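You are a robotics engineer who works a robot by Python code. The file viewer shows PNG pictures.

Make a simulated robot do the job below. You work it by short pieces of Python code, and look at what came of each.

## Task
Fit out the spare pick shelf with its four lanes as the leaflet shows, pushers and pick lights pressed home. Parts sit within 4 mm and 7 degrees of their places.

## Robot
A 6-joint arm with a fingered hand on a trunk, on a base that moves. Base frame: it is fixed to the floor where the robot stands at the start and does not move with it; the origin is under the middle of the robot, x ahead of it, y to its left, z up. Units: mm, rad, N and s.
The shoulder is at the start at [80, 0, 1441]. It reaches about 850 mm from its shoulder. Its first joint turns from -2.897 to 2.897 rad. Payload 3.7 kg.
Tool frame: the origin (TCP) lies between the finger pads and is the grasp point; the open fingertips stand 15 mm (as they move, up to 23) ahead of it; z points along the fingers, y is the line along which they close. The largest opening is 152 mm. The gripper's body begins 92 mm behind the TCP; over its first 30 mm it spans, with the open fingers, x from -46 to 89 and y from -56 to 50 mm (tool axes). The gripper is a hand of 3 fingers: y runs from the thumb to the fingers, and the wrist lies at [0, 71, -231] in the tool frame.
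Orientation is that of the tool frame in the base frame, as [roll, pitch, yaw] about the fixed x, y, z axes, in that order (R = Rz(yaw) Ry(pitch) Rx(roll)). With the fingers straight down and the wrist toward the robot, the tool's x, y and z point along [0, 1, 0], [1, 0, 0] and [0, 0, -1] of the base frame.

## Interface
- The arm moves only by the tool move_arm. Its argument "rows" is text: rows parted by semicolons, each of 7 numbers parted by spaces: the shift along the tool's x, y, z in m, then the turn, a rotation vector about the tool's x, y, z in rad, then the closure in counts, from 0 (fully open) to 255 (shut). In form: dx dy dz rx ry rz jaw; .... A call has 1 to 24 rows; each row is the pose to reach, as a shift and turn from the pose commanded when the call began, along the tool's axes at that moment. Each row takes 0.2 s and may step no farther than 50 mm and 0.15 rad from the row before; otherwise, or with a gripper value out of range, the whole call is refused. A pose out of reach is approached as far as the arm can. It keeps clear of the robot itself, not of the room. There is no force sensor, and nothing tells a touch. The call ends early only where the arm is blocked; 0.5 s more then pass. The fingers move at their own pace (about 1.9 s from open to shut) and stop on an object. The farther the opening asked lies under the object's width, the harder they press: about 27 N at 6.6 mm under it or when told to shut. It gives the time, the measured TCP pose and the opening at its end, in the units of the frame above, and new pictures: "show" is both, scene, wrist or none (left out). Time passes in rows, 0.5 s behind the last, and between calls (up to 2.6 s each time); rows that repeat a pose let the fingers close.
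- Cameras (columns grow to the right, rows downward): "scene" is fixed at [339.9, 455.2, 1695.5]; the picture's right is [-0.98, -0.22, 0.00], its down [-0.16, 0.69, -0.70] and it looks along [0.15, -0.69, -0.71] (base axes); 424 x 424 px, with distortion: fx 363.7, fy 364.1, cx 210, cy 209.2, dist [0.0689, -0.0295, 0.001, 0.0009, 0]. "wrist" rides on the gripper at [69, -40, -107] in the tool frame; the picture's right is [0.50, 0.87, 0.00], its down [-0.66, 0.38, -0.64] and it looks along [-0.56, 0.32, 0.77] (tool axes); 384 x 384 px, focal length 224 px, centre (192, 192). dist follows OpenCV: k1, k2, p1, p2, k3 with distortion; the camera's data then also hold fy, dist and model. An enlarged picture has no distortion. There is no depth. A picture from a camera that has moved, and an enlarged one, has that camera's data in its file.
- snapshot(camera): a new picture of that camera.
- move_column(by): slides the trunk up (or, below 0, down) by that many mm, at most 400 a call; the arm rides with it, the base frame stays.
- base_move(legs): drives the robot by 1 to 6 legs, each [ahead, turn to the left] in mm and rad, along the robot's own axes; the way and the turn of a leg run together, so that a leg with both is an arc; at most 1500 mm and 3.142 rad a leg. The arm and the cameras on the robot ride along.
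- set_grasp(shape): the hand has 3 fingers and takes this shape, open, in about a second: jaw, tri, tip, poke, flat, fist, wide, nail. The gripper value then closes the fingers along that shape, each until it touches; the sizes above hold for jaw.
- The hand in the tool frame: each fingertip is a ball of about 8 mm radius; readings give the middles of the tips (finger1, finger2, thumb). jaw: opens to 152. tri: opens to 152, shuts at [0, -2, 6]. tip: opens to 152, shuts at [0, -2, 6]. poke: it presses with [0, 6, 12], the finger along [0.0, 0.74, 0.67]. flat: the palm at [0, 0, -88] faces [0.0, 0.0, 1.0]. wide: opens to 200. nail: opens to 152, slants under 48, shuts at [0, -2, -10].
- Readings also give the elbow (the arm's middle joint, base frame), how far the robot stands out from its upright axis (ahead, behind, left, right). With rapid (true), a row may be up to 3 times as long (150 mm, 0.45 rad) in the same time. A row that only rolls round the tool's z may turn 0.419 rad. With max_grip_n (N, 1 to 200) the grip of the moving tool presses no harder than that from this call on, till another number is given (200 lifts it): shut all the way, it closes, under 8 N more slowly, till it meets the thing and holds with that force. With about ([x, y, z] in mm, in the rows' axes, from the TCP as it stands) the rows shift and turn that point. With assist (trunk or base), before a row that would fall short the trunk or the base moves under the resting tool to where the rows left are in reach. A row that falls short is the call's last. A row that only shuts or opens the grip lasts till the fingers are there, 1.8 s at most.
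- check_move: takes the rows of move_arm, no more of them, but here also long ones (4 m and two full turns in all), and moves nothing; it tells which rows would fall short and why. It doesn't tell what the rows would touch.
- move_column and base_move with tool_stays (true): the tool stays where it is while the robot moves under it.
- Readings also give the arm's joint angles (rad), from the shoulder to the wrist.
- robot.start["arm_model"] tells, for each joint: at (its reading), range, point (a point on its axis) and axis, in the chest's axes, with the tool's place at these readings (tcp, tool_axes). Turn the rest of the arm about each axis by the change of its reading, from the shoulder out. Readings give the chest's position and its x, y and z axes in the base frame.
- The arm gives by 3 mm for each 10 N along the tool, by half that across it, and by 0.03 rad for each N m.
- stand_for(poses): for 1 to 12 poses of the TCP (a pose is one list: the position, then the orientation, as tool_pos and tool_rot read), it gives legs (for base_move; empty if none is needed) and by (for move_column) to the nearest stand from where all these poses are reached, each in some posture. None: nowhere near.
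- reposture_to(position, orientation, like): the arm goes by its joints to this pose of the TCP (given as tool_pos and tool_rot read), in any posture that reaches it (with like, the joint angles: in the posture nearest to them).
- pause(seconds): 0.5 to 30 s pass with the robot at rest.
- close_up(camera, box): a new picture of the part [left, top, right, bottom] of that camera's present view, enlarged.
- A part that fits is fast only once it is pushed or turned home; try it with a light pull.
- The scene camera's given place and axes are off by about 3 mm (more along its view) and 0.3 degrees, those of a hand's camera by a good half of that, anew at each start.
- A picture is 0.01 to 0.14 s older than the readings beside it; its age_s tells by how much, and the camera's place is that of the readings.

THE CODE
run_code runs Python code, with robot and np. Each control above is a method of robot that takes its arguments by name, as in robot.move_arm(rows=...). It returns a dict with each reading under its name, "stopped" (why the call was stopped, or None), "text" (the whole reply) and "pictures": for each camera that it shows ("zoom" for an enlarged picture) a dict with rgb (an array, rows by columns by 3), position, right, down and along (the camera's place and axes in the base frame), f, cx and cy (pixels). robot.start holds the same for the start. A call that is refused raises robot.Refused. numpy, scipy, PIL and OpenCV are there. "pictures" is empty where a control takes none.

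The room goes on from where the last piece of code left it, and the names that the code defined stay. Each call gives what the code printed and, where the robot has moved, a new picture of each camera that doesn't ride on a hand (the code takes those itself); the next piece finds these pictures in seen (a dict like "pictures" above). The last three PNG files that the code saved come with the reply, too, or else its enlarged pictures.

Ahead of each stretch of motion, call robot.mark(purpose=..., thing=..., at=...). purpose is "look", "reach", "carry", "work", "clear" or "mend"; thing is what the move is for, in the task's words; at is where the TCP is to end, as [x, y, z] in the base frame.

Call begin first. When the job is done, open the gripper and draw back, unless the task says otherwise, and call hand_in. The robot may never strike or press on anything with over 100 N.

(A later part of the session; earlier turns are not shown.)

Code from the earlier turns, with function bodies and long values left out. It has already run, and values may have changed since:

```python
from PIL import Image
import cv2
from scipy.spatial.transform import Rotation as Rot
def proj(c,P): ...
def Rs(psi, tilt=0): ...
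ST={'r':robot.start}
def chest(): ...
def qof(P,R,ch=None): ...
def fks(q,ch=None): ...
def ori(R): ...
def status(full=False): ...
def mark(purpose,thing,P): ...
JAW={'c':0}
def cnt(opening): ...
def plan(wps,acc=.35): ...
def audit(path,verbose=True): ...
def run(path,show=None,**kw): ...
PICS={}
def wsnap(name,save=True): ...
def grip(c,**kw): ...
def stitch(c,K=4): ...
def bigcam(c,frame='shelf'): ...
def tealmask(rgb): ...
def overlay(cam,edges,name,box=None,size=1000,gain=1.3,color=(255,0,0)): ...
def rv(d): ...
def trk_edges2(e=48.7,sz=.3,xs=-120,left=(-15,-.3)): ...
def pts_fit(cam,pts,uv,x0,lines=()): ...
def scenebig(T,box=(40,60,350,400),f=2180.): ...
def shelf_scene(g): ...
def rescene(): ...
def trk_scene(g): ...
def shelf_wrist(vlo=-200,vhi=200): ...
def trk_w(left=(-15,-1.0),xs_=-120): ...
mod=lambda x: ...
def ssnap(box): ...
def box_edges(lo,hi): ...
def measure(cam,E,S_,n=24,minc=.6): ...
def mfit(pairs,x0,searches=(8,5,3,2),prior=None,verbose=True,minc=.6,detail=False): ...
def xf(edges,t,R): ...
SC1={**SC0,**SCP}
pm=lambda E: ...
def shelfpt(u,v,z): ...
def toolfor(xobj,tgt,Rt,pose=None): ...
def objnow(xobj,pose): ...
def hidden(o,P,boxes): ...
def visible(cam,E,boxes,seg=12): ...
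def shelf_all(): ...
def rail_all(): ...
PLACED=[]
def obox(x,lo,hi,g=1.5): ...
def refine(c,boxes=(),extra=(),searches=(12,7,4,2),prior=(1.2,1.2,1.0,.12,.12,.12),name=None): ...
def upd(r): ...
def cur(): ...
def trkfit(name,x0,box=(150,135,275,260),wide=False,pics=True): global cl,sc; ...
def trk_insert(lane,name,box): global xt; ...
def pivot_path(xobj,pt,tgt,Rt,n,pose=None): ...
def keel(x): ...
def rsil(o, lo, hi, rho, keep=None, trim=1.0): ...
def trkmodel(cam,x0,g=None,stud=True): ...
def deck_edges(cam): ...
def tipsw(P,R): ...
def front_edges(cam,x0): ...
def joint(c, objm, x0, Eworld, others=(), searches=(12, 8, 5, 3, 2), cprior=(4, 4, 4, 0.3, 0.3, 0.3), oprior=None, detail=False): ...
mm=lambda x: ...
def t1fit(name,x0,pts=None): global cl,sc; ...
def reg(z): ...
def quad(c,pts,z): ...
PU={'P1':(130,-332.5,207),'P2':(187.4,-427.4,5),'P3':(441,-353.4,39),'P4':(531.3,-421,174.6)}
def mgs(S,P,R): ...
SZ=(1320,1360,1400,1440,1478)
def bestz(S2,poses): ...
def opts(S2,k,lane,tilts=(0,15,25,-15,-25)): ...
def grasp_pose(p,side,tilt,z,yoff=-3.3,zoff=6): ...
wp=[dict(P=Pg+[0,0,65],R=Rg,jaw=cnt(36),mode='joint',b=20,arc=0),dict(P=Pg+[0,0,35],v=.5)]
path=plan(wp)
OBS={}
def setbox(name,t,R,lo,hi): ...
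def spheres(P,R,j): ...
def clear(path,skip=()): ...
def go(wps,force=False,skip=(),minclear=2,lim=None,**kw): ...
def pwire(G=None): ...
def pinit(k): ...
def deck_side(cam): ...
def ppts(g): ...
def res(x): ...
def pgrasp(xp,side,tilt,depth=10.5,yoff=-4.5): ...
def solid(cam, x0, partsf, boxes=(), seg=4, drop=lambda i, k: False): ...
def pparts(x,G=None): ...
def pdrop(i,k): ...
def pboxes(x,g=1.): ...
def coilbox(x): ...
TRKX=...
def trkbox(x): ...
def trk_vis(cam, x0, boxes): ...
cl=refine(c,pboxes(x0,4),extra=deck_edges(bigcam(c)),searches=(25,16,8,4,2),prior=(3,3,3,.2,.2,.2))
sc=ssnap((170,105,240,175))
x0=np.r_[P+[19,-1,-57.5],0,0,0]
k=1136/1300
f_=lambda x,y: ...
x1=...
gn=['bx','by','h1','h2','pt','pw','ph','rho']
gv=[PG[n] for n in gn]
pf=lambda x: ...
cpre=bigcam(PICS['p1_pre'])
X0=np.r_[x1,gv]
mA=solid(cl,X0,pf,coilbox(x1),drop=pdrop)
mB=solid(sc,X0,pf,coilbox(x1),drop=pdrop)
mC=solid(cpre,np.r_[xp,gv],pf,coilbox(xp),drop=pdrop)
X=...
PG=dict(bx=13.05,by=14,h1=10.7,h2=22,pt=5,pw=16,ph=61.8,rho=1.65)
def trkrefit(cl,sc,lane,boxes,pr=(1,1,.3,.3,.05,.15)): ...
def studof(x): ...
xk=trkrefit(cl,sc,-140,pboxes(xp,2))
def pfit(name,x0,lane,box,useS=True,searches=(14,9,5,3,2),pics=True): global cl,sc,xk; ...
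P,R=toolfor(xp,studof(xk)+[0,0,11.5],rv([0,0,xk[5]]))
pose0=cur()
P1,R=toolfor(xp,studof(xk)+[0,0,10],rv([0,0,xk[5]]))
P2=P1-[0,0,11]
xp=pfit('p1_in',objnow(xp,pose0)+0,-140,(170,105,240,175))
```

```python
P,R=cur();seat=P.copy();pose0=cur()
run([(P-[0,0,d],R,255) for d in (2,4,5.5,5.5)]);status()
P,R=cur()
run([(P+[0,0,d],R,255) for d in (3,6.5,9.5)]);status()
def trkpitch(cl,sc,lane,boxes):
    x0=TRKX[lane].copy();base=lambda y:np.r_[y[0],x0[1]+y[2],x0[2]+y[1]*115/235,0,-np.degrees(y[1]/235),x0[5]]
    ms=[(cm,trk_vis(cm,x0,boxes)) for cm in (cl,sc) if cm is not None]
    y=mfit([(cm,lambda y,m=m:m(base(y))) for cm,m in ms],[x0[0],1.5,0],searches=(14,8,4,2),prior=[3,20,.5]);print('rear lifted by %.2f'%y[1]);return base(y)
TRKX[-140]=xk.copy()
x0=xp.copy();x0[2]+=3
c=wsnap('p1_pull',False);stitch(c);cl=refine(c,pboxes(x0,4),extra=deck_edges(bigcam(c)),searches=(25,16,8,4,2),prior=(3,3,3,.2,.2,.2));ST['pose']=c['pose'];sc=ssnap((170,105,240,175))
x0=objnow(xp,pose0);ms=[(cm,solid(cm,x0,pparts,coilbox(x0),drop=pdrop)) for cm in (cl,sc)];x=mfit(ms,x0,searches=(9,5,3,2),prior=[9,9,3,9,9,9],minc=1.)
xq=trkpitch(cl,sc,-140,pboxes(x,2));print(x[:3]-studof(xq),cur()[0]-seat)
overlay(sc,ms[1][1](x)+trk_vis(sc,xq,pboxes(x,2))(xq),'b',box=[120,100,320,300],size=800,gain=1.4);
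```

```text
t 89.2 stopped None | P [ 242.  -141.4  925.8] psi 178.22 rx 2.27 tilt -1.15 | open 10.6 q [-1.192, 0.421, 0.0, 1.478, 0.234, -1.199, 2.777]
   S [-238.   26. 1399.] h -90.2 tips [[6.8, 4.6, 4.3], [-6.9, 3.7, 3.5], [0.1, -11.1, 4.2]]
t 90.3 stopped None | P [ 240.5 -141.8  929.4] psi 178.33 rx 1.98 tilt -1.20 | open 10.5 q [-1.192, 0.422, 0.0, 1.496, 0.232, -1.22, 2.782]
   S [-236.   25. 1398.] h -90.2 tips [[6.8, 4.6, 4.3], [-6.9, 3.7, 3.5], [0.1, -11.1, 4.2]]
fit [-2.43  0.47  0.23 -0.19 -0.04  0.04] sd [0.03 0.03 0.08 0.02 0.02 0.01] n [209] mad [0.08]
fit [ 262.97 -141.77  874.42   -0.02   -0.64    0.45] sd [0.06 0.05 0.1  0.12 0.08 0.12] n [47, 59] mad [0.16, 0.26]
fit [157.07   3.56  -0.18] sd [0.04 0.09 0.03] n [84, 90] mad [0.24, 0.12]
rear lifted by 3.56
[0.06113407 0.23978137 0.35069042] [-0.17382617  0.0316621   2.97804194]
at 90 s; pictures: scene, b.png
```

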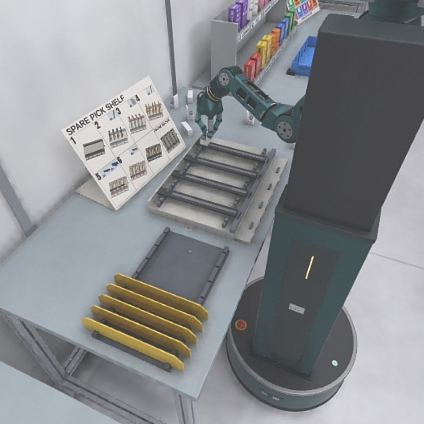

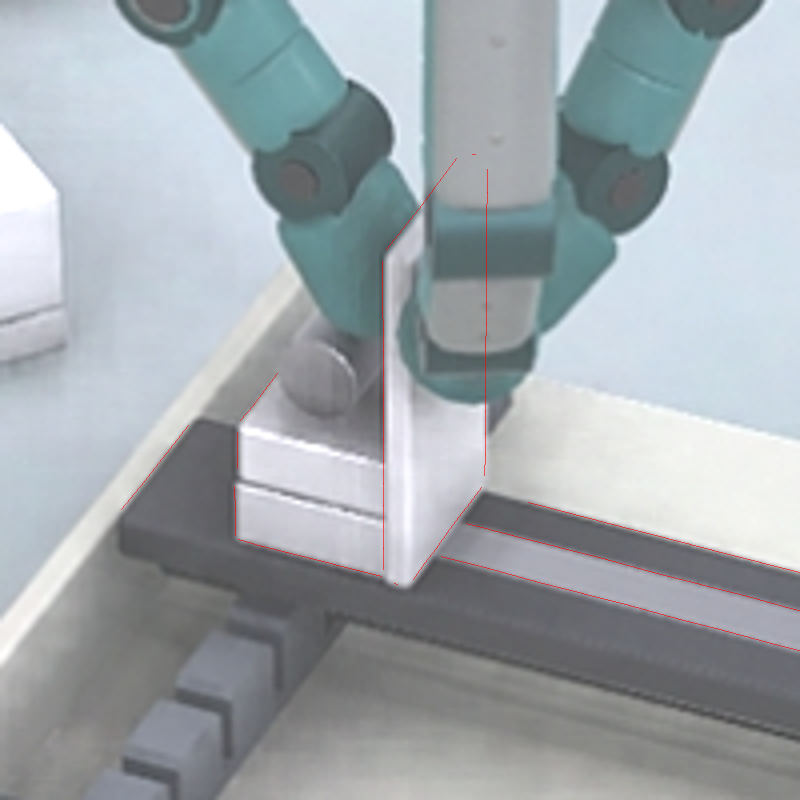

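```python
P,R=cur()
mark('clear','pusher',P+[0,0,35])
run([(P-[0,0,2.2],R,255),(P-[0,0,3.6],R,255)]);grip(cnt(36))
xP={-140:np.r_[studof(TRKX[-140])+[.2,0,.2],0,0,.4]}
def addpusher(lane,x):
    xP[lane]=x;PLACED.extend(pboxes(x,1));setbox('pu%d'%lane,x[:3],rv(x[3:]),(-18,-16,0),(-13,16,62));setbox('pub%d'%lane,x[:3],rv(x[3:]),(-13,-14,0),(13,14,36))
addpusher(-140,xP[-140])
for S2 in [(su,sv) for su in (-10,15,35) for sv in (-80,-110,-140,-170)]:
    s=''
    for k,lane,ts in (('P4',-40,(0,)),('P3',60,(15,25)),('P2',160,(15,25))):
        p_=PU[k]
        for t in ts:
            a,_=bestz(S2,[((p_[0],p_[1],z),Rs(p_[2],t)) for z in (874,925)]);b,_=bestz(S2,[((243,lane-2.5,z),Rs(180,t)) for z in (924,950)])
            s+=' | %s t%d pick %.2f/%d place %.2f/%d both %.2f'%(k,t,a.max(),SZ[a.argmax()],b.max(),SZ[b.argmax()],np.minimum(a,b).max())
    print(S2,s)
```

```text
t 92.5 stopped None | P [ 240.7 -141.   926.2] psi 178.38 rx 2.15 tilt -1.03 | open 36.5 q [-1.192, 0.419, 0.0, 1.485, 0.236, -1.206, 2.779]
   S [-236.   25. 1398.] h -90.2 tips [[22.4, 12.7, 6.3], [-23.2, 13.6, 6.5], [0.2, -26.0, 5.7]]
(-10, -80)  | P4 t0 pick -1.00/1320 place 0.04/1478 both -1.00 | P3 t15 pick 0.12/1400 place 0.34/1478 both 0.12 | P3 t25 pick 0.25/1400 place 0.28/1320 both 0.21 | P2 t15 pick 0.12/1478 place 0.72/1478 both 0.12 | P2 t25 pick 0.19/1478 place 0.67/1478 both 0.19
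(-10, -110)  | P4 t0 pick -0.01/1320 place 0.19/1478 both -0.01 | P3 t15 pick 0.14/1400 place 0.48/1478 both 0.14 | P3 t25 pick 0.20/1400 place 0.37/1360 both 0.20 | P2 t15 pick 0.06/1478 place 0.76/1478 both 0.06 | P2 t25 pick 0.13/1478 place 0.77/1478 both 0.13
(-10, -140)  | P4 t0 pick 0.13/1320 place 0.33/1478 both 0.09 | P3 t15 pick 0.08/1400 place 0.59/1478 both 0.08 | P3 t25 pick 0.19/1440 place 0.50/1478 both 0.19 | P2 t15 pick 0.01/1478 place 0.71/1478 both 0.01 | P2 t25 pick 0.07/1478 place 0.82/1440 both 0.07
(-10, -170)  | P4 t0 pick 0.22/1320 place 0.43/1478 both 0.11 | P3 t15 pick 0.12/1440 place 0.69/1478 both 0.12 | P3 t25 pick 0.19/1440 place 0.63/1478 both 0.19 | P2 t15 pick -0.05/1478 place 0.66/1478 both -0.05 | P2 t25 pick 0.01/1478 place 0.78/1440 both 0.01
(15, -80)  | P4 t0 pick 0.03/1320 place 0.08/1478 both -0.04 | P3 t15 pick 0.16/1400 place 0.40/1478 both 0.16 | P3 t25 pick 0.23/1400 place 0.30/1320 both 0.23 | P2 t15 pick 0.14/1478 place 0.79/1478 both 0.14 | P2 t25 pick 0.22/1478 place 0.76/1478 both 0.22
(15, -110)  | P4 t0 pick 0.17/1320 place 0.25/1478 both 0.05 | P3 t15 pick 0.17/1440 place 0.55/1478 both 0.17 | P3 t25 pick 0.27/1440 place 0.41/1360 both 0.27 | P2 t15 pick 0.08/1478 place 0.76/1478 both 0.08 | P2 t25 pick 0.16/1478 place 0.82/1440 both 0.16
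(15, -140)  | P4 t0 pick 0.26/1320 place 0.39/1478 both 0.16 | P3 t15 pick 0.15/1440 place 0.67/1478 both 0.15 | P3 t25 pick 0.21/1440 place 0.58/1478 both 0.21 | P2 t15 pick 0.03/1478 place 0.74/1478 both 0.03 | P2 t25 pick 0.10/1478 place 0.80/1440 both 0.10
(15, -170)  | P4 t0 pick 0.24/1360 place 0.50/1478 both 0.23 | P3 t15 pick 0.10/1440 place 0.76/1478 both 0.10 | P3 t25 pick 0.18/1478 place 0.72/1478 both 0.18 | P2 t15 pick -0.03/1478 place 0.69/1478 both -0.03 | P2 t25 pick 0.04/1478 place 0.78/1440 both 0.04
(35, -80)  | P4 t0 pick 0.16/1320 place 0.12/1478 both 0.01 | P3 t15 pick 0.21/1440 place 0.47/1478 both 0.21 | P3 t25 pick 0.31/1440 place 0.32/1320 both 0.24 | P2 t15 pick 0.15/1478 place 0.78/1478 both 0.15 | P2 t25 pick 0.24/1478 place 0.84/1478 both 0.24
(35, -110)  | P4 t0 pick 0.26/1320 place 0.31/1478 both 0.15 | P3 t15 pick 0.18/1440 place 0.62/1478 both 0.18 | P3 t25 pick 0.25/1440 place 0.46/1478 both 0.25 | P2 t15 pick 0.10/1478 place 0.74/1478 both 0.10 | P2 t25 pick 0.19/1478 place 0.82/1478 both 0.19
(35, -140)  | P4 t0 pick 0.28/1320 place 0.46/1478 both 0.25 | P3 t15 pick 0.16/1478 place 0.74/1478 both 0.16 | P3 t25 pick 0.24/1478 place 0.65/1478 both 0.24 | P2 t15 pick 0.05/1478 place 0.71/1478 both 0.05 | P2 t25 pick 0.13/1478 place 0.79/1478 both 0.13
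(35, -170)  | P4 t0 pick 0.26/1360 place 0.57/1478 both 0.22 | P3 t15 pick 0.18/1478 place 0.79/1478 both 0.18 | P3 t25 pick 0.24/1478 place 0.80/1478 both 0.24 | P2 t15 pick -0.00/1478 place 0.70/1478 both -0.00 | P2 t25 pick 0.06/1478 place 0.76/1440 both 0.06
at 92 s; pictures: scene
```

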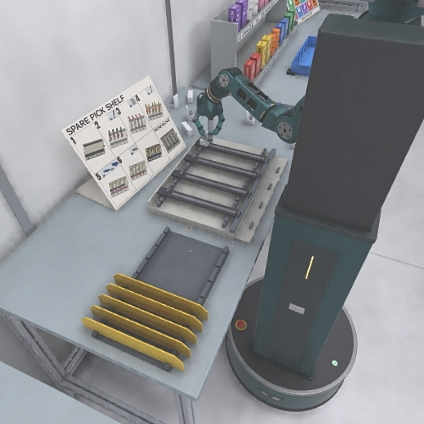

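```python
P,R=cur()
mark('reach','pusher',(527,-421,874))
go([dict(P=P+[0,0,36],R=R,v=.6,b=16),dict(P=(232,-320,955),R=Rs(183))],skip=('pu-140','pub-140'))
upd(robot.base_move(legs=[[49,0],[292,float(np.radians(90.2))]],tool_stays=True));status(True)
```

```text
rows 8 min margin 0.20 at 1 elbow min 0.94 max dq 0.16 zmin 933 end q [-0.85  0.78  0.    0.94  0.5  -1.22  2.32]
clearance [('trk-140', (47, 0, 5)), ('wall', (56, 0, 10)), ('shelf', (71, 0, 5)), ('trk-40', (73, 0, 5))]
t 94.5 stopped None | P [ 231.8 -320.8  954.5] psi 183.21 rx -0.32 tilt 0.11 | open 36.0 q [-0.855, 0.787, 0.0, 0.929, 0.492, -1.223, 2.316]
   S [-236.   25. 1398.] h -90.2 tips [[22.4, 12.7, 6.3], [-23.2, 13.6, 6.5], [0.2, -26.0, 5.7]]
t 108.8 stopped None | P [ 241.6 -314.8  954.7] psi 184.19 rx -0.21 tilt -0.00 | open 36.0 q [0.967, -0.087, 0.0, 2.304, 0.588, -1.768, 2.375]
   S [  35. -129. 1399.] h 1.2 tips [[22.4, 12.7, 6.3], [-23.2, 13.6, 6.5], [0.2, -26.0, 5.7]]
t: 108.8
tool_pos: [572.0, -846.2, 954.7]
tool_rot: [3.138, 0.0, -1.685]
opening: 36.0
shape: jaw
fingertips: [[22.4, 12.7, 6.3], [-23.2, 13.6, 6.5], [0.2, -26.0, 5.7]]
joint angles: [0.967, -0.087, 0.0, 2.304, 0.588, -1.768, 2.375]
elbow: [403.8, -629.6, 1057.8]
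trunk travel left (down, up): [-759.0, 81.0]
robot x, y, heading: [324.1, -611.4, -0.162]
stands out: [354.0, 268.0, 304.0, 304.0]
chest position: [324.2, -612.6, 1399.1]
chest axes: [[0.9863, -0.1649, -0.0002], [0.1649, 0.9863, 0.0001], [0.0002, -0.0001, 1.0]]
cut short: leg 2
at 109 s; pictures: scene
```

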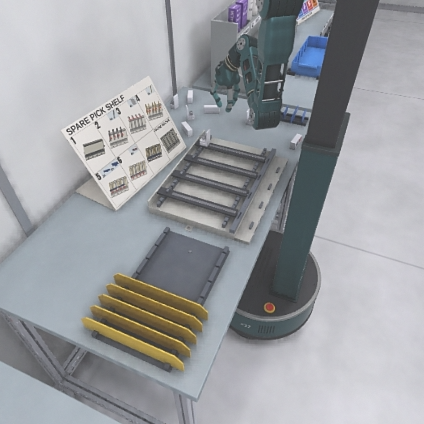

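```python
ZT=816.4;XP={}
for k in ('P2','P3','P4'):
    p_=PU[k];a=np.radians(p_[2]+180);x0=np.array([p_[0]+15.5*np.cos(a),p_[1]+1.5+15.5*np.sin(a),ZT,0,0,(p_[2]+360)%360-180])
    m=solid(SC1,x0,pparts,coilbox(x0),drop=pdrop)
    y=mfit([(SC1,lambda y:m(np.r_[y[0],y[1],ZT,0,0,y[2]]))],x0[[0,1,5]],searches=(6,4,3,2),minc=1.);XP[k]=np.r_[y[0],y[1],ZT,0,0,y[2]]
overlay(SC1,sum([xf(pwire(),x[:3],rv(x[3:])) for x in XP.values()],[]),'b',size=1300,gain=1.)
Pg,Rg=pgrasp(XP['P4'],0,0);print(Pg,ori(Rg))
go([dict(P=Pg+[-25,8,62],R=Rg,b=22),dict(P=Pg+[-1.5,1,34],v=.5)])
c=wsnap('p4_pre',False);stitch(c);cl=bigcam(c)
overlay(cl,xf(pwire(),XP['P4'][:3],rv(XP['P4'][3:])),'a',box=[400,200,1100,900],size=900,gain=1.2);
```

```text
fit [ 171.35 -426.78 -173.86] sd [0.09 0.24 0.32] n [90] mad [0.26]
fit [ 429.79 -363.25 -141.1 ] sd [0.15 0.22 0.35] n [86] mad [0.23]
fit [ 546.82 -421.06   -6.06] sd [0.14 0.28 0.42] n [78] mad [0.14]
[ 526.93091654 -418.94827679  873.9       ] psi 173.94 rx 0.00 tilt -0.00
rows 11 min margin 0.25 at 0 elbow min 0.95 max dq 0.19 zmin 908 end q [ 0.61  0.68  0.    0.95  0.36 -1.03  2.57]
clearance [('post', (1, 10, 18)), ('roomwall', (16, 10, 12)), ('P4', (22, 10, 10)), ('P4b', (43, 10, 10))]
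Traceback (most recent call last):
  File "code86", line 9, in <module>
    go([dict(P=Pg+[-25,8,62],R=Rg,b=22),dict(P=Pg+[-1.5,1,34],v=.5)])
    ~~^^^^^^^^^^^^^^^^^^^^^^^^^^^^^^^^^^^^^^^^^^^^^^^^^^^^^^^^^^^^^^^
  File "code73", line 42, in go
    if (not audit(path) or clear(path,skip)<minclear) and not force: raise RuntimeError('path not clean')
                                                                     ^^^^^^^^^^^^^^^^^^^^^^^^^^^^^^^^^^^^
RuntimeError: path not clean
at 109 s; pictures: b.png
```

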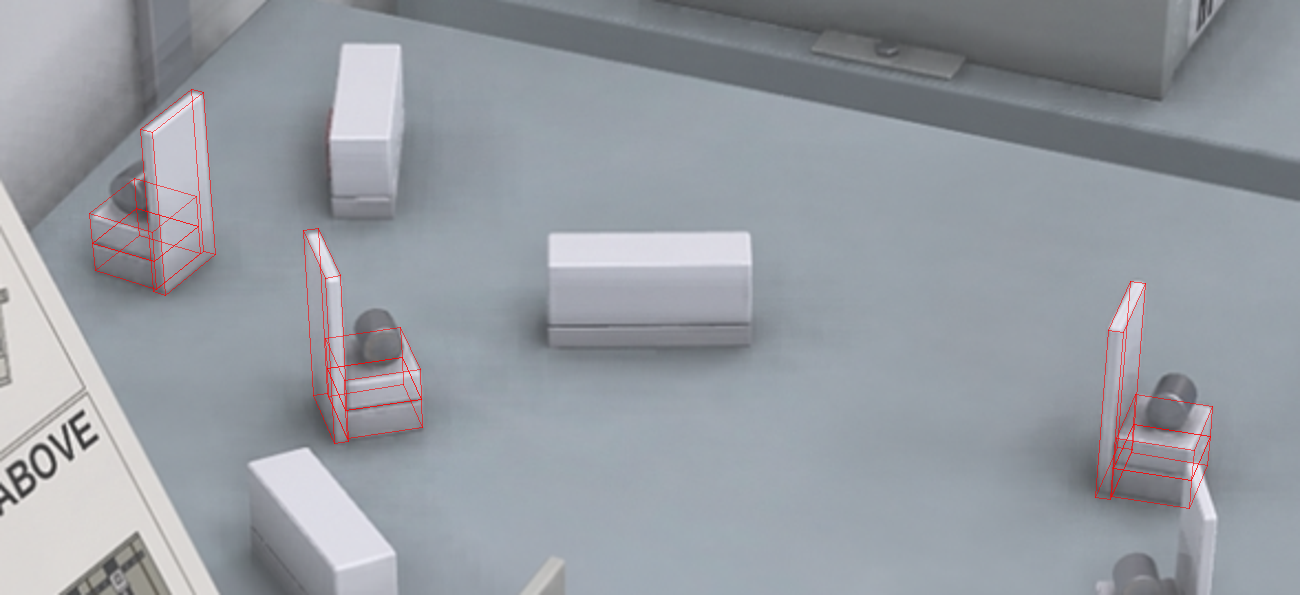

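```python
setbox('post',(0,0,0),np.eye(3),(592,-700,0),(700,-515,2500))
go([dict(P=Pg+[-25,8,62],R=Rg,jaw=cnt(33),b=22),dict(P=Pg+[-1.5,1,34],v=.5)])
c=wsnap('p4_pre',False);stitch(c);cl=bigcam(c)
overlay(cl,xf(pwire(),XP['P4'][:3],rv(XP['P4'][3:])),'a',box=[0,0,1536,1536],size=1200,gain=1.2);
```

```text
rows 11 min margin 0.25 at 0 elbow min 0.95 max dq 0.19 zmin 908 end q [ 0.61  0.68  0.    0.95  0.36 -1.03  2.57]
clearance [('post', (16, 10, 18)), ('roomwall', (17, 10, 12)), ('P4', (21, 10, 10)), ('P4b', (43, 10, 10))]
t 111.5 stopped None | P [ 524.7 -419.2  906.5] psi 173.76 rx 0.03 tilt 0.06 | open 34.4 q [0.613, 0.686, 0.0, 0.948, 0.358, -1.025, 2.569]
   S [  34. -129. 1399.] h 1.2 tips [[21.7, 11.9, 6.2], [-22.0, 13.3, 5.7], [-0.1, -24.9, 5.6]]
at 111 s; pictures: scene, a.png
```

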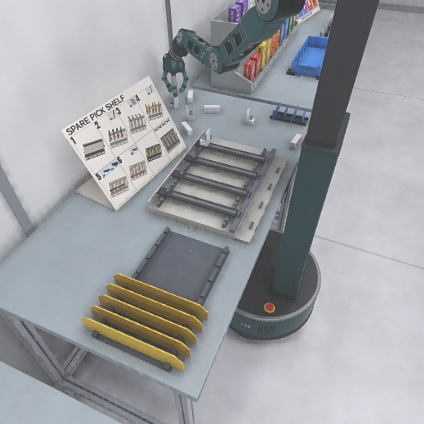

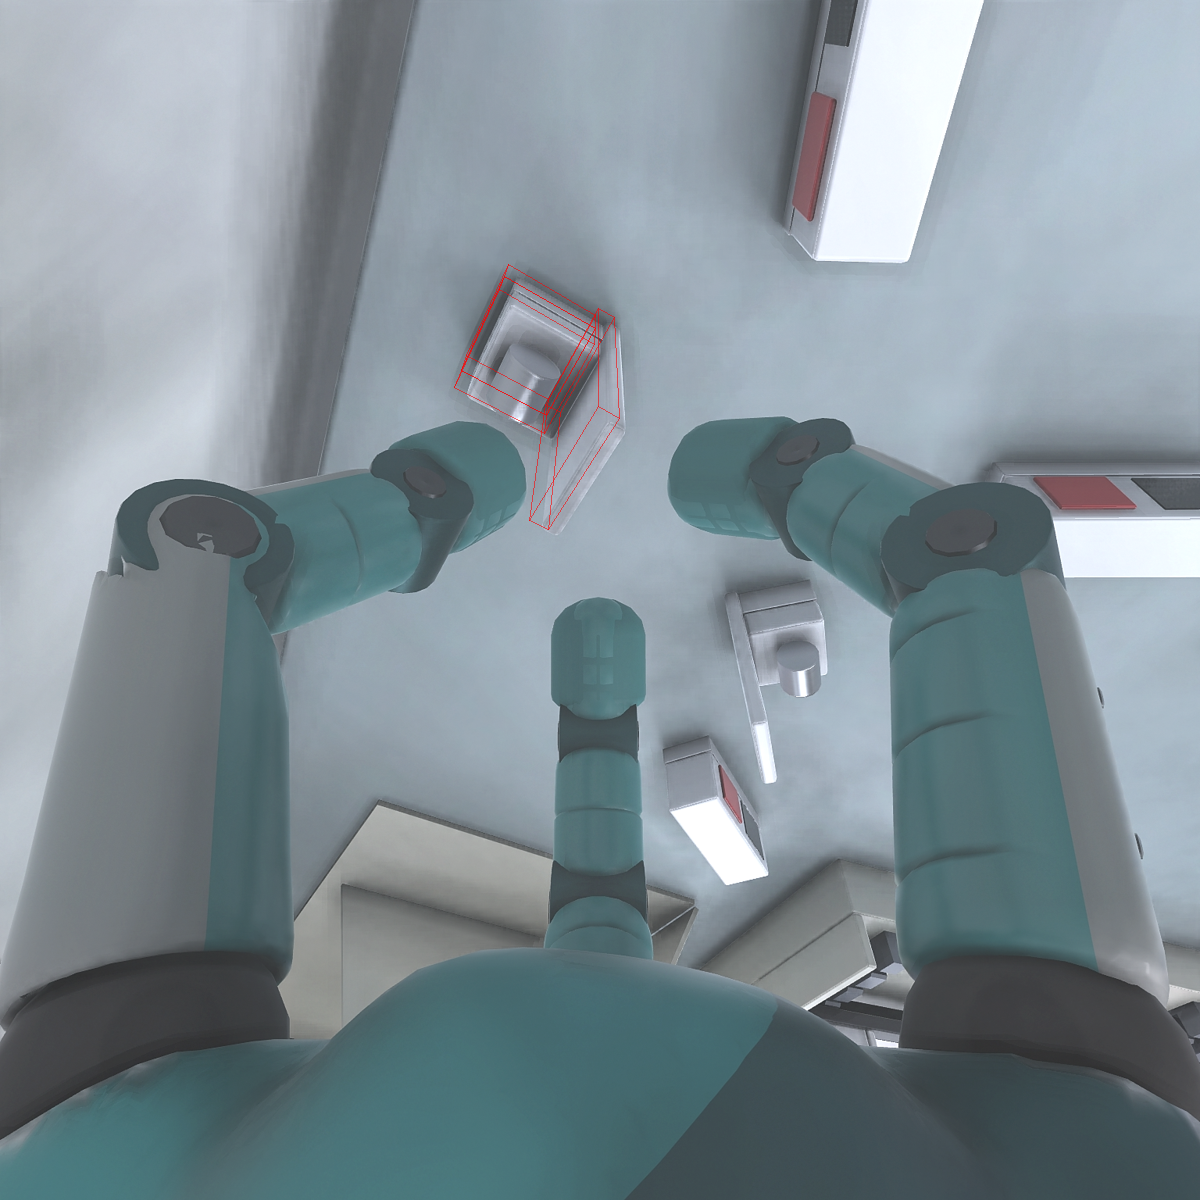

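```python
def gradimg(cam):
    if 'gx' not in cam:
        g=cv2.GaussianBlur(cam['rgb'].astype(np.float32),(0,0),1.8);m=tealmask(cam['rgb'])
        cam['gx']=cv2.Sobel(g,cv2.CV_32F,1,0)/8;cam['gy']=cv2.Sobel(g,cv2.CV_32F,0,1)/8;cam['gx'][m]=0;cam['gy'][m]=0
def escore(cam,E):
    A=np.array([e[0] for e in E]);B=np.array([e[1] for e in E]);a,b=proj(cam,A),proj(cam,B);d=b-a;d/=np.linalg.norm(d,axis=1)[:,None]+1e-9;s=0
    H_,W_=cam['rgb'].shape[:2]
    for t in (.25,.75):
        q=np.rint(a+(b-a)*t).astype(int);q[:,0]=q[:,0].clip(0,W_-1);q[:,1]=q[:,1].clip(0,H_-1)
        g=np.abs(cam['gx'][q[:,1],q[:,0]]*d[:,1:]-cam['gy'][q[:,1],q[:,0]]*d[:,:1]).mean(1);s+=np.minimum(g,4).mean()
    return s
def coarse(cam,m,x0,rng=6,step=.5,rots=((0,0,0),),dirs=((1,0,0),(0,1,0))):
    gradimg(cam);best=(-1,None)
    for r_ in rots:
        x=np.array(x0,float);x[3:6]=np.degrees(Rot.from_matrix(rv(r_)@rv(x0[3:6])).as_rotvec());E=m(x)
        A=np.array([[e[0],e[1]] for e in E])
        for a in np.arange(-rng,rng+.01,step):
            for b in np.arange(-rng,rng+.01,step):
                d=a*np.array(dirs[0])+b*np.array(dirs[1]);s=escore(cam,A+d)
                if s>best[0]:y=x.copy();y[:3]+=d;best=(s,y)
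    return best[1]
def ontable(cl,x0,partsf,boxesf,drop,zsd=1.5):
    m=solid(cl,x0,partsf,boxesf(x0),drop=drop)
    x=coarse(cl,m,x0,7,.5,[(0,0,a) for a in (-2,0,2)]);m=solid(cl,x,partsf,boxesf(x),drop=drop)
    y=mfit([(cl,lambda y:m(np.r_[y[:3],0,0,y[3]]))],x[[0,1,2,5]],searches=(6,4,3,2),prior=[9,9,zsd,9],minc=.8);x=np.r_[y[:3],0,0,y[3]]
    overlay(cl,m(x),'a',size=700,gain=1.2);return x
xp=ontable(cl,XP['P4'],pparts,coilbox,pdrop)
Pg,Rg=pgrasp(xp,0,0);print(Pg,ori(Rg))
```

```text
fit [ 543.81 -419.14  816.16   -5.93] sd [0.04 0.07 0.21 0.1 ] n [85] mad [0.07]
[ 523.91899423 -417.07799568  873.65769948] psi 174.07 rx 0.00 tilt -0.00
at 111 s; pictures: a.png
```

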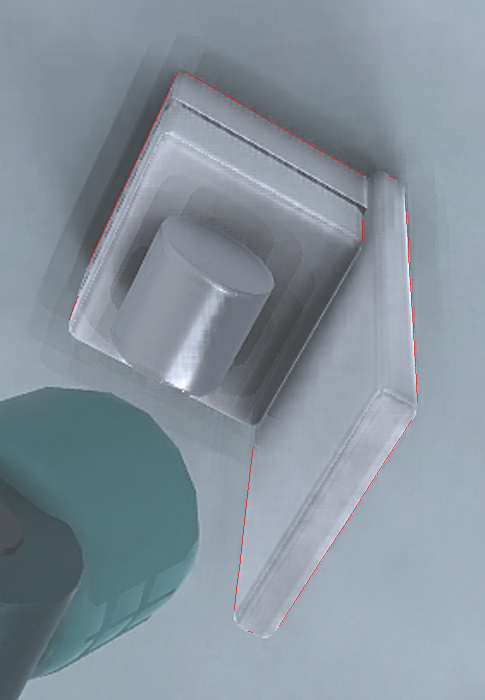

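```python
def pgrasp(xp,side,tilt,depth=10.5,yoff=-3.4):
    R=Rs(xp[5]+180+side,tilt);pl=xp[:3]+rv(xp[3:])@[-15.5,0,62-depth];return pl-R@[0,yoff,6],R
Pg,Rg=pgrasp(xp,0,0)
go([dict(P=Pg+[0,0,20],R=Rg,v=.4,b=8),dict(P=Pg,v=.3)],skip=('P4','P4b'))
grip(255,max_grip_n=25)
for k in ('P4','P4b'):OBS.pop(k)
c=wsnap('p4_grip',False);Image.fromarray(c['rgb'][90:250,110:270]).resize((640,640),Image.BICUBIC).save('a.png')
tp=np.array(ST['r']['fingertips']);assert 11<tp[:2,1].mean()-tp[2,1]<19
mark('carry','pusher',(243,-42,927))
upd(robot.move_column(by=78));status()
from scipy.interpolate import PchipInterpolator
def qway(keys,n=60,jaw=None):
    # keys: {joint index tuple: (s list, q list)}
    s=np.linspace(0,1,n+1)[1:];Q=np.zeros((n,7))
    for idx,(ss,qs) in keys.items(): Q[:,list(idx)]=PchipInterpolator(ss,np.array(qs)[:,list(idx)])(s)
    out=[]
    for i,q in enumerate(Q):
        p_,r_=fks(q);w=dict(P=p_,R=r_,b=0)
        if jaw is not None:w['jaw']=JAW['c']+(jaw-JAW['c'])*s[i]
        out.append(w)
    return out
P,R=cur();qa=qof(P,R);Ph=np.array([242.5,-42.5,960]);qb=qof(Ph,Rs(180));qv=qof(np.array([280,-370,965.]),Rs(200));print(qa.round(2),qv.round(2),qb.round(2))
wp=qway({(0,):([0,.35,.62,1],[qa,qv,qv,qb]),(1,3):([0,.4,.7,1],[qa,qv,qv*.7+qb*.3,qb]),(4,5,6):([0,.08,.95,1],[qa,qa*.97+qb*.03,qa*.02+qb*.98,qb])})
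wp[-1]['b']=8;wp.append(dict(P=Ph-[0,0,15],R=Rs(180),v=.4))
path=plan(wp);audit(path);clear(path)
for p_,r_,j in path[::3]: print(p_.round(),(p_+r_@[0,-18,57]).round(),(r_[:,2]).round(2),qof(p_,r_).round(2))
```

```text
rows 4 min margin 0.44 at 0 elbow min 0.78 max dq 0.06 zmin 874 end q [ 0.61  0.7   0.    0.78  0.4  -0.89  2.5 ]
clearance [('post', (16, 0, 18)), ('roomwall', (17, 1, 12)), ('L4', (35, 3, 0)), ('table', (42, 3, 0))]
t 112.7 stopped None | P [ 524.1 -416.6  875.6] psi 174.22 rx -0.03 tilt 0.17 | open 34.4 q [0.609, 0.705, 0.0, 0.782, 0.398, -0.892, 2.499]
   S [  34. -130. 1399.] h 1.2 tips [[21.7, 11.9, 6.2], [-22.0, 13.3, 5.7], [-0.1, -24.9, 5.6]]
t 114.2 stopped None | P [ 524.2 -416.7  875.6] psi 174.22 rx -0.03 tilt 0.17 | open 7.7 q [0.609, 0.705, 0.0, 0.784, 0.398, -0.892, 2.499]
   S [  35. -130. 1399.] h 1.2 tips [[11.1, 6.4, 6.3], [-9.2, 4.7, 7.1], [-0.1, -14.5, 5.7]]
Traceback (most recent call last):
  File "code89", line 9, in <module>
    tp=np.array(ST['r']['fingertips']);assert 11<tp[:2,1].mean()-tp[2,1]<19
                                              ^^^^^^^^^^^^^^^^^^^^^^^^^^^^^
AssertionError
at 114 s; pictures: scene, a.png
```

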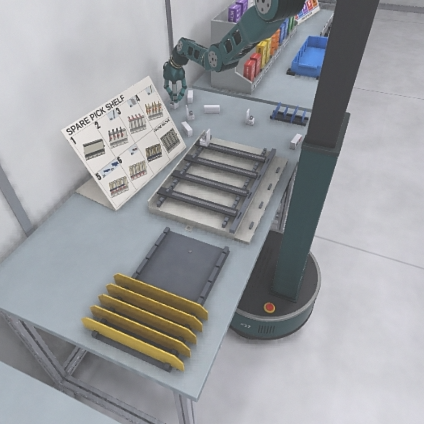

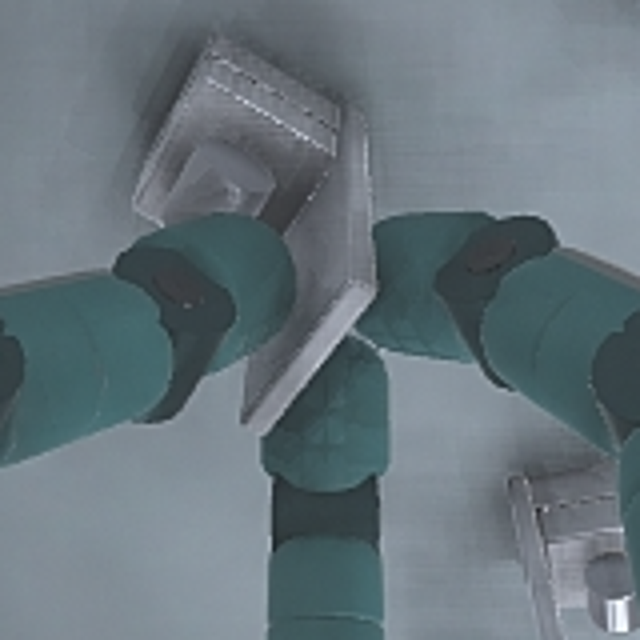

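```python
import inspect, time
names='cur chest upd status mark qof fks aik mg mgs bestz Rs ori rv cnt plan rows run audit clear relax go grip setbox obox shelfpt toolfor objnow pivot_path tipsw cu reg wsnap stitch bigcam ssnap overlay ortho onz proj tri xf box_edges rsil solid visible mfit pts_fit coarse ontable refine joint shelf_all rail_all pparts pdrop pboxes coilbox pwire pgrasp pfit trkrefit trk_vis studof trkpitch addpusher deck_edges'.split()
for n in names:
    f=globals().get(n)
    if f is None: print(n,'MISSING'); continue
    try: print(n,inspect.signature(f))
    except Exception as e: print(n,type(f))
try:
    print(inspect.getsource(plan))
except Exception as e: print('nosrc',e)
print(ST.keys())
print({k:v for k,v in OBS.items()})
print(PLACED)
status()
```

```text
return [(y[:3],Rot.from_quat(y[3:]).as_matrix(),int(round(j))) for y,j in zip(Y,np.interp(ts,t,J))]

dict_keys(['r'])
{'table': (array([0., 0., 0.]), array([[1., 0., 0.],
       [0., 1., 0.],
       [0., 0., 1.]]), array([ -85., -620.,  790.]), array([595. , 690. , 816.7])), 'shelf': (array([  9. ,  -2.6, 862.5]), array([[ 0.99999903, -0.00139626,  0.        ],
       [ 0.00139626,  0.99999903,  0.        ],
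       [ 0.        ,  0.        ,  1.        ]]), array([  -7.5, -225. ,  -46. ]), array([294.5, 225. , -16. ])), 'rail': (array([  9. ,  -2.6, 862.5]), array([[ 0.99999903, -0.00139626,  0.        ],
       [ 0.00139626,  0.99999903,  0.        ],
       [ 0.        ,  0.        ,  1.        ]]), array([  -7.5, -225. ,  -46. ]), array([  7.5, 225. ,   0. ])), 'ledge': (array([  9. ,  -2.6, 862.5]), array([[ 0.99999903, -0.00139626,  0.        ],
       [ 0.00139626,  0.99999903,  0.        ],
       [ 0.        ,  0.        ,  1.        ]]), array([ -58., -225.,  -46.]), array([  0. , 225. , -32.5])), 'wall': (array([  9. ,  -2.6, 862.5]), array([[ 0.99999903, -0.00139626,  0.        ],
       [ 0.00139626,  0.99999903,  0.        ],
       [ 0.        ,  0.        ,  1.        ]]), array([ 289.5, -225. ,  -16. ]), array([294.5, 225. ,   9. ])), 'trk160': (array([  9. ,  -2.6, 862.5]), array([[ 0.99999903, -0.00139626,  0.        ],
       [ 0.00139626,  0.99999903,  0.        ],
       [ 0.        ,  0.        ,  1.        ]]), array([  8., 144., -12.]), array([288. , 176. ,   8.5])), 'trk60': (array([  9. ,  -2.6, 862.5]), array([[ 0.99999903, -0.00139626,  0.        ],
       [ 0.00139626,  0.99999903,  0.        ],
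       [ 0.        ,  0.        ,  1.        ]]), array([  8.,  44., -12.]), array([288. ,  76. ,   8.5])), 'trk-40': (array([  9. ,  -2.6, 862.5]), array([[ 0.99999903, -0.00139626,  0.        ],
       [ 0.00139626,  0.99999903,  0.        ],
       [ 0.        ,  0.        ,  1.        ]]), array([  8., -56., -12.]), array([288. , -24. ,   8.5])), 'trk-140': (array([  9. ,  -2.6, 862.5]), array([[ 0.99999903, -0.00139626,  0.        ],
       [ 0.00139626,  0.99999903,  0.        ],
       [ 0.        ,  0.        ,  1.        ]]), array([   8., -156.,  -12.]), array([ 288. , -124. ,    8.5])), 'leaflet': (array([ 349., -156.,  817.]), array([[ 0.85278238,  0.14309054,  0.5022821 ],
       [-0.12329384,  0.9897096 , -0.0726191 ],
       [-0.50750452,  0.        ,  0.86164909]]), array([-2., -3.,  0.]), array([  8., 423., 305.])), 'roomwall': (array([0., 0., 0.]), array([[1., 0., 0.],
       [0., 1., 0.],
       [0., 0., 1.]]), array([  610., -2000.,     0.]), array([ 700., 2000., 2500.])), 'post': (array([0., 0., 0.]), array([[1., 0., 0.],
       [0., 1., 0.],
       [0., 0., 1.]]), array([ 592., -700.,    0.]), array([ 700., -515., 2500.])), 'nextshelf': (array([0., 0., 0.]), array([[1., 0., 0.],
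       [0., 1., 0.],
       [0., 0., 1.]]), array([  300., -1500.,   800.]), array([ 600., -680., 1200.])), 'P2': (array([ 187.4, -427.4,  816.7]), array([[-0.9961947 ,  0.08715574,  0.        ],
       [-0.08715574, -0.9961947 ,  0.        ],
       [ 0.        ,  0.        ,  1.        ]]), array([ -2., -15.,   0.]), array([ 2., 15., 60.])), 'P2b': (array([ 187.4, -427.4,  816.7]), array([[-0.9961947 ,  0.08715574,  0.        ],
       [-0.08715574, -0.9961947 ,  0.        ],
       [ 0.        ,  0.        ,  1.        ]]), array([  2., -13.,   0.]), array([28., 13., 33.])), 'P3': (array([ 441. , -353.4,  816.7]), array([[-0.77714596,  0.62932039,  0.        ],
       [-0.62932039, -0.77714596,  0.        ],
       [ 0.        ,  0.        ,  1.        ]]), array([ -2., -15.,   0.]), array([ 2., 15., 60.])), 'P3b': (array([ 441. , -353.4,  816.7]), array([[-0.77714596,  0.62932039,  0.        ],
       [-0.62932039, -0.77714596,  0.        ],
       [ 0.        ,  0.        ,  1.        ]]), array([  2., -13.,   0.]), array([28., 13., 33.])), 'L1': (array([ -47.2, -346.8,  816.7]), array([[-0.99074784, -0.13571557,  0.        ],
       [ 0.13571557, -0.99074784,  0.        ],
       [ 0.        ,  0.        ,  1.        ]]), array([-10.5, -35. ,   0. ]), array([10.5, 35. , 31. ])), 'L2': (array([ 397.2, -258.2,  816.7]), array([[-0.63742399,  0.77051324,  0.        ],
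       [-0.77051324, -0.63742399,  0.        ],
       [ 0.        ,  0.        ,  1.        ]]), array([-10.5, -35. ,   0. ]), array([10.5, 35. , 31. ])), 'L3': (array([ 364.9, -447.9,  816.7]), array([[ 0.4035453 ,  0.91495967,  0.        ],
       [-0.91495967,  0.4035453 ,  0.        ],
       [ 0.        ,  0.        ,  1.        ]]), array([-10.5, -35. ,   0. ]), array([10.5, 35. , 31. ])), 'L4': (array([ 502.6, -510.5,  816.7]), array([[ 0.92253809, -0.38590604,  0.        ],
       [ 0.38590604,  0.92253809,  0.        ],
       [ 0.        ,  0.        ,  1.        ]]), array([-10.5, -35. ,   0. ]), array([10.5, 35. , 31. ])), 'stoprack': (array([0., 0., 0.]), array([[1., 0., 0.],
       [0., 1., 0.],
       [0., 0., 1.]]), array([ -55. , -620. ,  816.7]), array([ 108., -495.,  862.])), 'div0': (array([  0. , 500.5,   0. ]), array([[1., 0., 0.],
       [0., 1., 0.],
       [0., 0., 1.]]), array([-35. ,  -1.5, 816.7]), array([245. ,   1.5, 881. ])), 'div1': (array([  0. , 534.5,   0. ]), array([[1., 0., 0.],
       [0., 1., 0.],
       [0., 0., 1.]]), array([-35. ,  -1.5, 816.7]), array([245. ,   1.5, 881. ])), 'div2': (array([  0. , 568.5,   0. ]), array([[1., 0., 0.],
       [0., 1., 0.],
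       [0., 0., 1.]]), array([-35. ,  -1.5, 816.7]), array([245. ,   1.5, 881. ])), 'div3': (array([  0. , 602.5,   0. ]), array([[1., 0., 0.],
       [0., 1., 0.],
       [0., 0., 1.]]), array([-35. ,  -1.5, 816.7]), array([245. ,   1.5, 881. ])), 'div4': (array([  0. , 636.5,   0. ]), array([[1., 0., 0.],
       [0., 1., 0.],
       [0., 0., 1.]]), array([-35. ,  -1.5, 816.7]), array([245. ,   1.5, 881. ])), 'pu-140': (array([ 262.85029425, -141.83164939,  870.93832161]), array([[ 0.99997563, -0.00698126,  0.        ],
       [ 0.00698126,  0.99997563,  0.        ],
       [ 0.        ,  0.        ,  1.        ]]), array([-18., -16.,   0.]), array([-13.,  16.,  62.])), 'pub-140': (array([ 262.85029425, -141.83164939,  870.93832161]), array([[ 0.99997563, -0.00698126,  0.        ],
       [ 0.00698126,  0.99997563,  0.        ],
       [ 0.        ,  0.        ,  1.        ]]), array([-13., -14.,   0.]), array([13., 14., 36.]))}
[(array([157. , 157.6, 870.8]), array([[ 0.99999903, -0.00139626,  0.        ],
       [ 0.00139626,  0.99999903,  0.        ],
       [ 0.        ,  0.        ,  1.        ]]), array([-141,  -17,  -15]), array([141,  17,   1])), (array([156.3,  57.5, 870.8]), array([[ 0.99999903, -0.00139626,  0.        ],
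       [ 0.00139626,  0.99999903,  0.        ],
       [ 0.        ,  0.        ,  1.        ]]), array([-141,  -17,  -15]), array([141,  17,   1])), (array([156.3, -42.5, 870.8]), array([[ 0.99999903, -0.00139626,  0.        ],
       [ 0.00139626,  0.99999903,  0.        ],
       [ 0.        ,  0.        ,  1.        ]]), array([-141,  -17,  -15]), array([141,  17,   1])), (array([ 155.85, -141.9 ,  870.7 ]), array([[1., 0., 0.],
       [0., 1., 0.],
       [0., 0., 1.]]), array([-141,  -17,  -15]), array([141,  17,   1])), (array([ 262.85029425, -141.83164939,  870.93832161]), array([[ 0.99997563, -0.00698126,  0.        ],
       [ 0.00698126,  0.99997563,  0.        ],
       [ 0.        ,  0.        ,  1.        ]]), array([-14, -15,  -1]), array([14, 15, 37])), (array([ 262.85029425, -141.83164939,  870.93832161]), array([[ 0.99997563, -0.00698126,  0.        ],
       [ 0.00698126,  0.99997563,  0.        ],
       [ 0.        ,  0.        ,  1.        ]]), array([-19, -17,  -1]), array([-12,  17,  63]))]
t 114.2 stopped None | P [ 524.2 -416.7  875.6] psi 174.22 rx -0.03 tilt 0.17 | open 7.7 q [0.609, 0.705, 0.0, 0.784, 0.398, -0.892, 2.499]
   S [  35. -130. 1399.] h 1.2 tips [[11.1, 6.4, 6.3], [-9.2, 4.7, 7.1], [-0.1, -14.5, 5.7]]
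at 114 s; pictures: none, as the robot has not moved
```

```python
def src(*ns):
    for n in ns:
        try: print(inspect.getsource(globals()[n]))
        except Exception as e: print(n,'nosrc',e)
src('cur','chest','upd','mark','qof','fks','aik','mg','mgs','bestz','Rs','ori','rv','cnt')
```

```text
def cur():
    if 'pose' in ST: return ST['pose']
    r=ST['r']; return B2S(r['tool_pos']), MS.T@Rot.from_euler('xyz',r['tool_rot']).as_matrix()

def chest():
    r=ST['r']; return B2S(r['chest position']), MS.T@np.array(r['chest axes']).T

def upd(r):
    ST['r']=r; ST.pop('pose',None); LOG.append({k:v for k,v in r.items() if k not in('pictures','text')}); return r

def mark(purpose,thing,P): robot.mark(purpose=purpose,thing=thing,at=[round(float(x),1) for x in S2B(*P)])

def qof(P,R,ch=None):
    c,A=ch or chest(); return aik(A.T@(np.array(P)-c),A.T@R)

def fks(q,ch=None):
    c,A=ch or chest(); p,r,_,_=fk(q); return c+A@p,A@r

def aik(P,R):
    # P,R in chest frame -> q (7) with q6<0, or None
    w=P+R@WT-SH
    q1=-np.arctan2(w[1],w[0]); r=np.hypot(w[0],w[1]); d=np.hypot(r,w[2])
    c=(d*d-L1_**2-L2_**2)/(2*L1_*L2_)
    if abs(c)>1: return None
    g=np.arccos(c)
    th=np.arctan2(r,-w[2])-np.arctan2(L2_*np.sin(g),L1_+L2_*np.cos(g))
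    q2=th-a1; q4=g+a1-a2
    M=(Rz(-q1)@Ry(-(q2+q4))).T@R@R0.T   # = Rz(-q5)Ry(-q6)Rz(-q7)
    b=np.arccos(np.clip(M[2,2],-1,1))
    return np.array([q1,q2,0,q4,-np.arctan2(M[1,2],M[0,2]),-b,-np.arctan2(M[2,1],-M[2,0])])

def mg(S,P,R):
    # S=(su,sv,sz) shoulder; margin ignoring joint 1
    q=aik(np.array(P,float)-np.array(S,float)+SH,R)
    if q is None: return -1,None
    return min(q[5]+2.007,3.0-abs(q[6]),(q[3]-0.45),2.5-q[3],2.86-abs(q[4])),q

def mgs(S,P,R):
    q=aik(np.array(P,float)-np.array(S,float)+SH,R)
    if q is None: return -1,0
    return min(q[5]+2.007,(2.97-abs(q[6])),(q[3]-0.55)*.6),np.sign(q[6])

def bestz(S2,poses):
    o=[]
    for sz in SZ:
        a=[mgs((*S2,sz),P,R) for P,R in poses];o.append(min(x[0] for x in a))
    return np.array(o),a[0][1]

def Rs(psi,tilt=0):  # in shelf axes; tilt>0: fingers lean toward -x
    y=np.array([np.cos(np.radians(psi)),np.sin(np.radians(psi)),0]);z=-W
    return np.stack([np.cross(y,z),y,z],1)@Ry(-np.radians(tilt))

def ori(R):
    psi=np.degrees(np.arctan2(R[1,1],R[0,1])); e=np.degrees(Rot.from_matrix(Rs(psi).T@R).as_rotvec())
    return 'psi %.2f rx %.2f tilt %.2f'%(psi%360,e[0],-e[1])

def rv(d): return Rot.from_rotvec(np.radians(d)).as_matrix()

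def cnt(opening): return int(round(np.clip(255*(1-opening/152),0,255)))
at 114 s; pictures: none, as the robot has not moved
```

```python
from scipy.interpolate import PchipInterpolator
def timed(X,J,vmax=1.,acc=.35):
    ds=np.maximum(np.maximum(np.linalg.norm(np.diff(X[:,:3],axis=0),axis=1)/46,2*np.linalg.norm(np.diff(X[:,3:],axis=0),axis=1)/.138),1e-6)
    v=np.full(len(X),vmax,float);v[0]=0;v[-1]=0
    for i in range(1,len(v)):v[i]=min(v[i],np.sqrt(v[i-1]**2+2*acc*ds[i-1]))
    for i in range(len(v)-2,-1,-1):v[i]=min(v[i],np.sqrt(v[i+1]**2+2*acc*ds[i]))
    t=np.r_[0,np.cumsum(2*ds/np.maximum(v[1:]+v[:-1],1e-6))];n=max(1,int(np.ceil(t[-1])))
    ts=np.linspace(0,t[-1],n+1)[1:]
    Y=np.stack([np.interp(ts,t,X[:,k]) for k in range(7)],1)
    return [(y[:3],Rot.from_quat(y[3:]).as_matrix(),int(round(j))) for y,j in zip(Y,np.interp(ts,t,J))]
def qway(qs,ss,ch=None,jaw=None,wr=(.08,.95),vmax=1.,P0=None):
    # joint-space way through qs at fractions ss; wrist joints go straight from first to last
    s=np.linspace(0,1,600);Q=PchipInterpolator(ss,np.array(qs))(s)
    w=np.clip((s-wr[0])/(wr[1]-wr[0]),0,1);w=w*w*(3-2*w)
    for k in (4,5,6): Q[:,k]=qs[0][k]+(qs[-1][k]-qs[0][k])*w
    PR=[fks(q,ch) for q in Q];Ps=np.array([p for p,r in PR]);Qt=Rot.from_matrix(np.array([r for p,r in PR])).as_quat()
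    for i in range(1,len(Qt)):
        if Qt[i]@Qt[i-1]<0:Qt[i]*=-1
    return timed(np.c_[Ps,Qt],np.full(600,JAW['c'] if jaw is None else jaw),vmax),Q
c_,A_=chest();ch2=(c_+[0,0,78],A_);P,R=cur()
q0=qof(P+[0,0,78],R,ch2);qv=qof((280,-370,965),Rs(200),ch2);q1=qof((242.5,-42.5,955),Rs(180),ch2)
print(q0.round(2),qv.round(2),q1.round(2))
path,Q=qway([q0,qv,qv,q1],[0,.35,.62,1],ch2)
for p,r,j in path[::3]:
    print(p.round(0),ori(r),'lean %.0f'%np.degrees(np.arccos(-r[2,2])),(p+r@[0,18,56]).round(0))
print(len(path))
```

```text
[ 0.61  0.7   0.    0.8   0.4  -0.9   2.5 ] [ 1.    0.08  0.    1.84  0.68 -1.68  1.98] [-0.54 -0.39  0.    2.24 -0.37 -1.25 -2.57]
[ 519. -423.  953.] psi 173.41 rx 0.72 tilt -0.26 lean 1 [ 502. -421.  897.]
[ 433. -487.  963.] psi 165.02 rx 10.33 tilt -7.41 lean 13 [ 423. -492.  906.]
[ 338. -536.  999.] psi 173.48 rx 8.60 tilt -29.54 lean 31 [ 325. -562.  948.]
[ 293. -565. 1034.] psi 183.42 rx -3.19 tilt -47.65 lean 48 [ 276. -608.  997.]
[ 281. -586. 1065.] psi 191.61 rx -18.13 tilt -60.02 lean 63 [ 265. -639. 1046.]
[ 290. -598. 1091.] psi 198.79 rx -33.53 tilt -67.55 lean 75 [ 283. -656. 1087.]
[ 308. -599. 1110.] psi 205.48 rx -48.38 tilt -70.93 lean 84 [ 314. -657. 1120.]
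[ 331. -591. 1119.] psi 215.35 rx -63.28 tilt -67.86 lean 88 [ 353. -643. 1135.]
[ 352. -574. 1115.] psi 19.36 rx -71.42 tilt 56.45 lean 87 [ 390. -617. 1130.]
[ 367. -553. 1098.] psi 34.14 rx -54.86 tilt 62.68 lean 81 [ 417. -583. 1105.]
[ 369. -530. 1070.] psi 41.92 rx -40.32 tilt 59.17 lean 71 [ 425. -546. 1065.]
[ 366. -497. 1039.] psi 51.44 rx -26.73 tilt 51.69 lean 58 [ 421. -500. 1018.]
[ 366. -449. 1008.] psi 64.65 rx -15.42 tilt 41.87 lean 45 [ 412. -439.  974.]
[ 364. -390.  984.] psi 81.20 rx -6.93 tilt 30.87 lean 32 [ 396. -371.  938.]
[ 359. -324.  966.] psi 100.47 rx -1.56 tilt 19.83 lean 20 [ 374. -301.  914.]
[ 347. -252.  956.] psi 121.70 rx 0.91 tilt 9.98 lean 10 [ 347. -232.  901.]
[ 325. -171.  952.] psi 144.28 rx 1.24 tilt 2.79 lean 3 [ 313. -159.  895.]
[279. -81. 952.] psi 167.71 rx 0.48 tilt 0.29 lean 1 [261. -77. 896.]
[242. -43. 955.] psi 179.98 rx -0.01 tilt -0.02 lean 0 [224. -43. 899.]
55
at 114 s; pictures: none, as the robot has not moved
```

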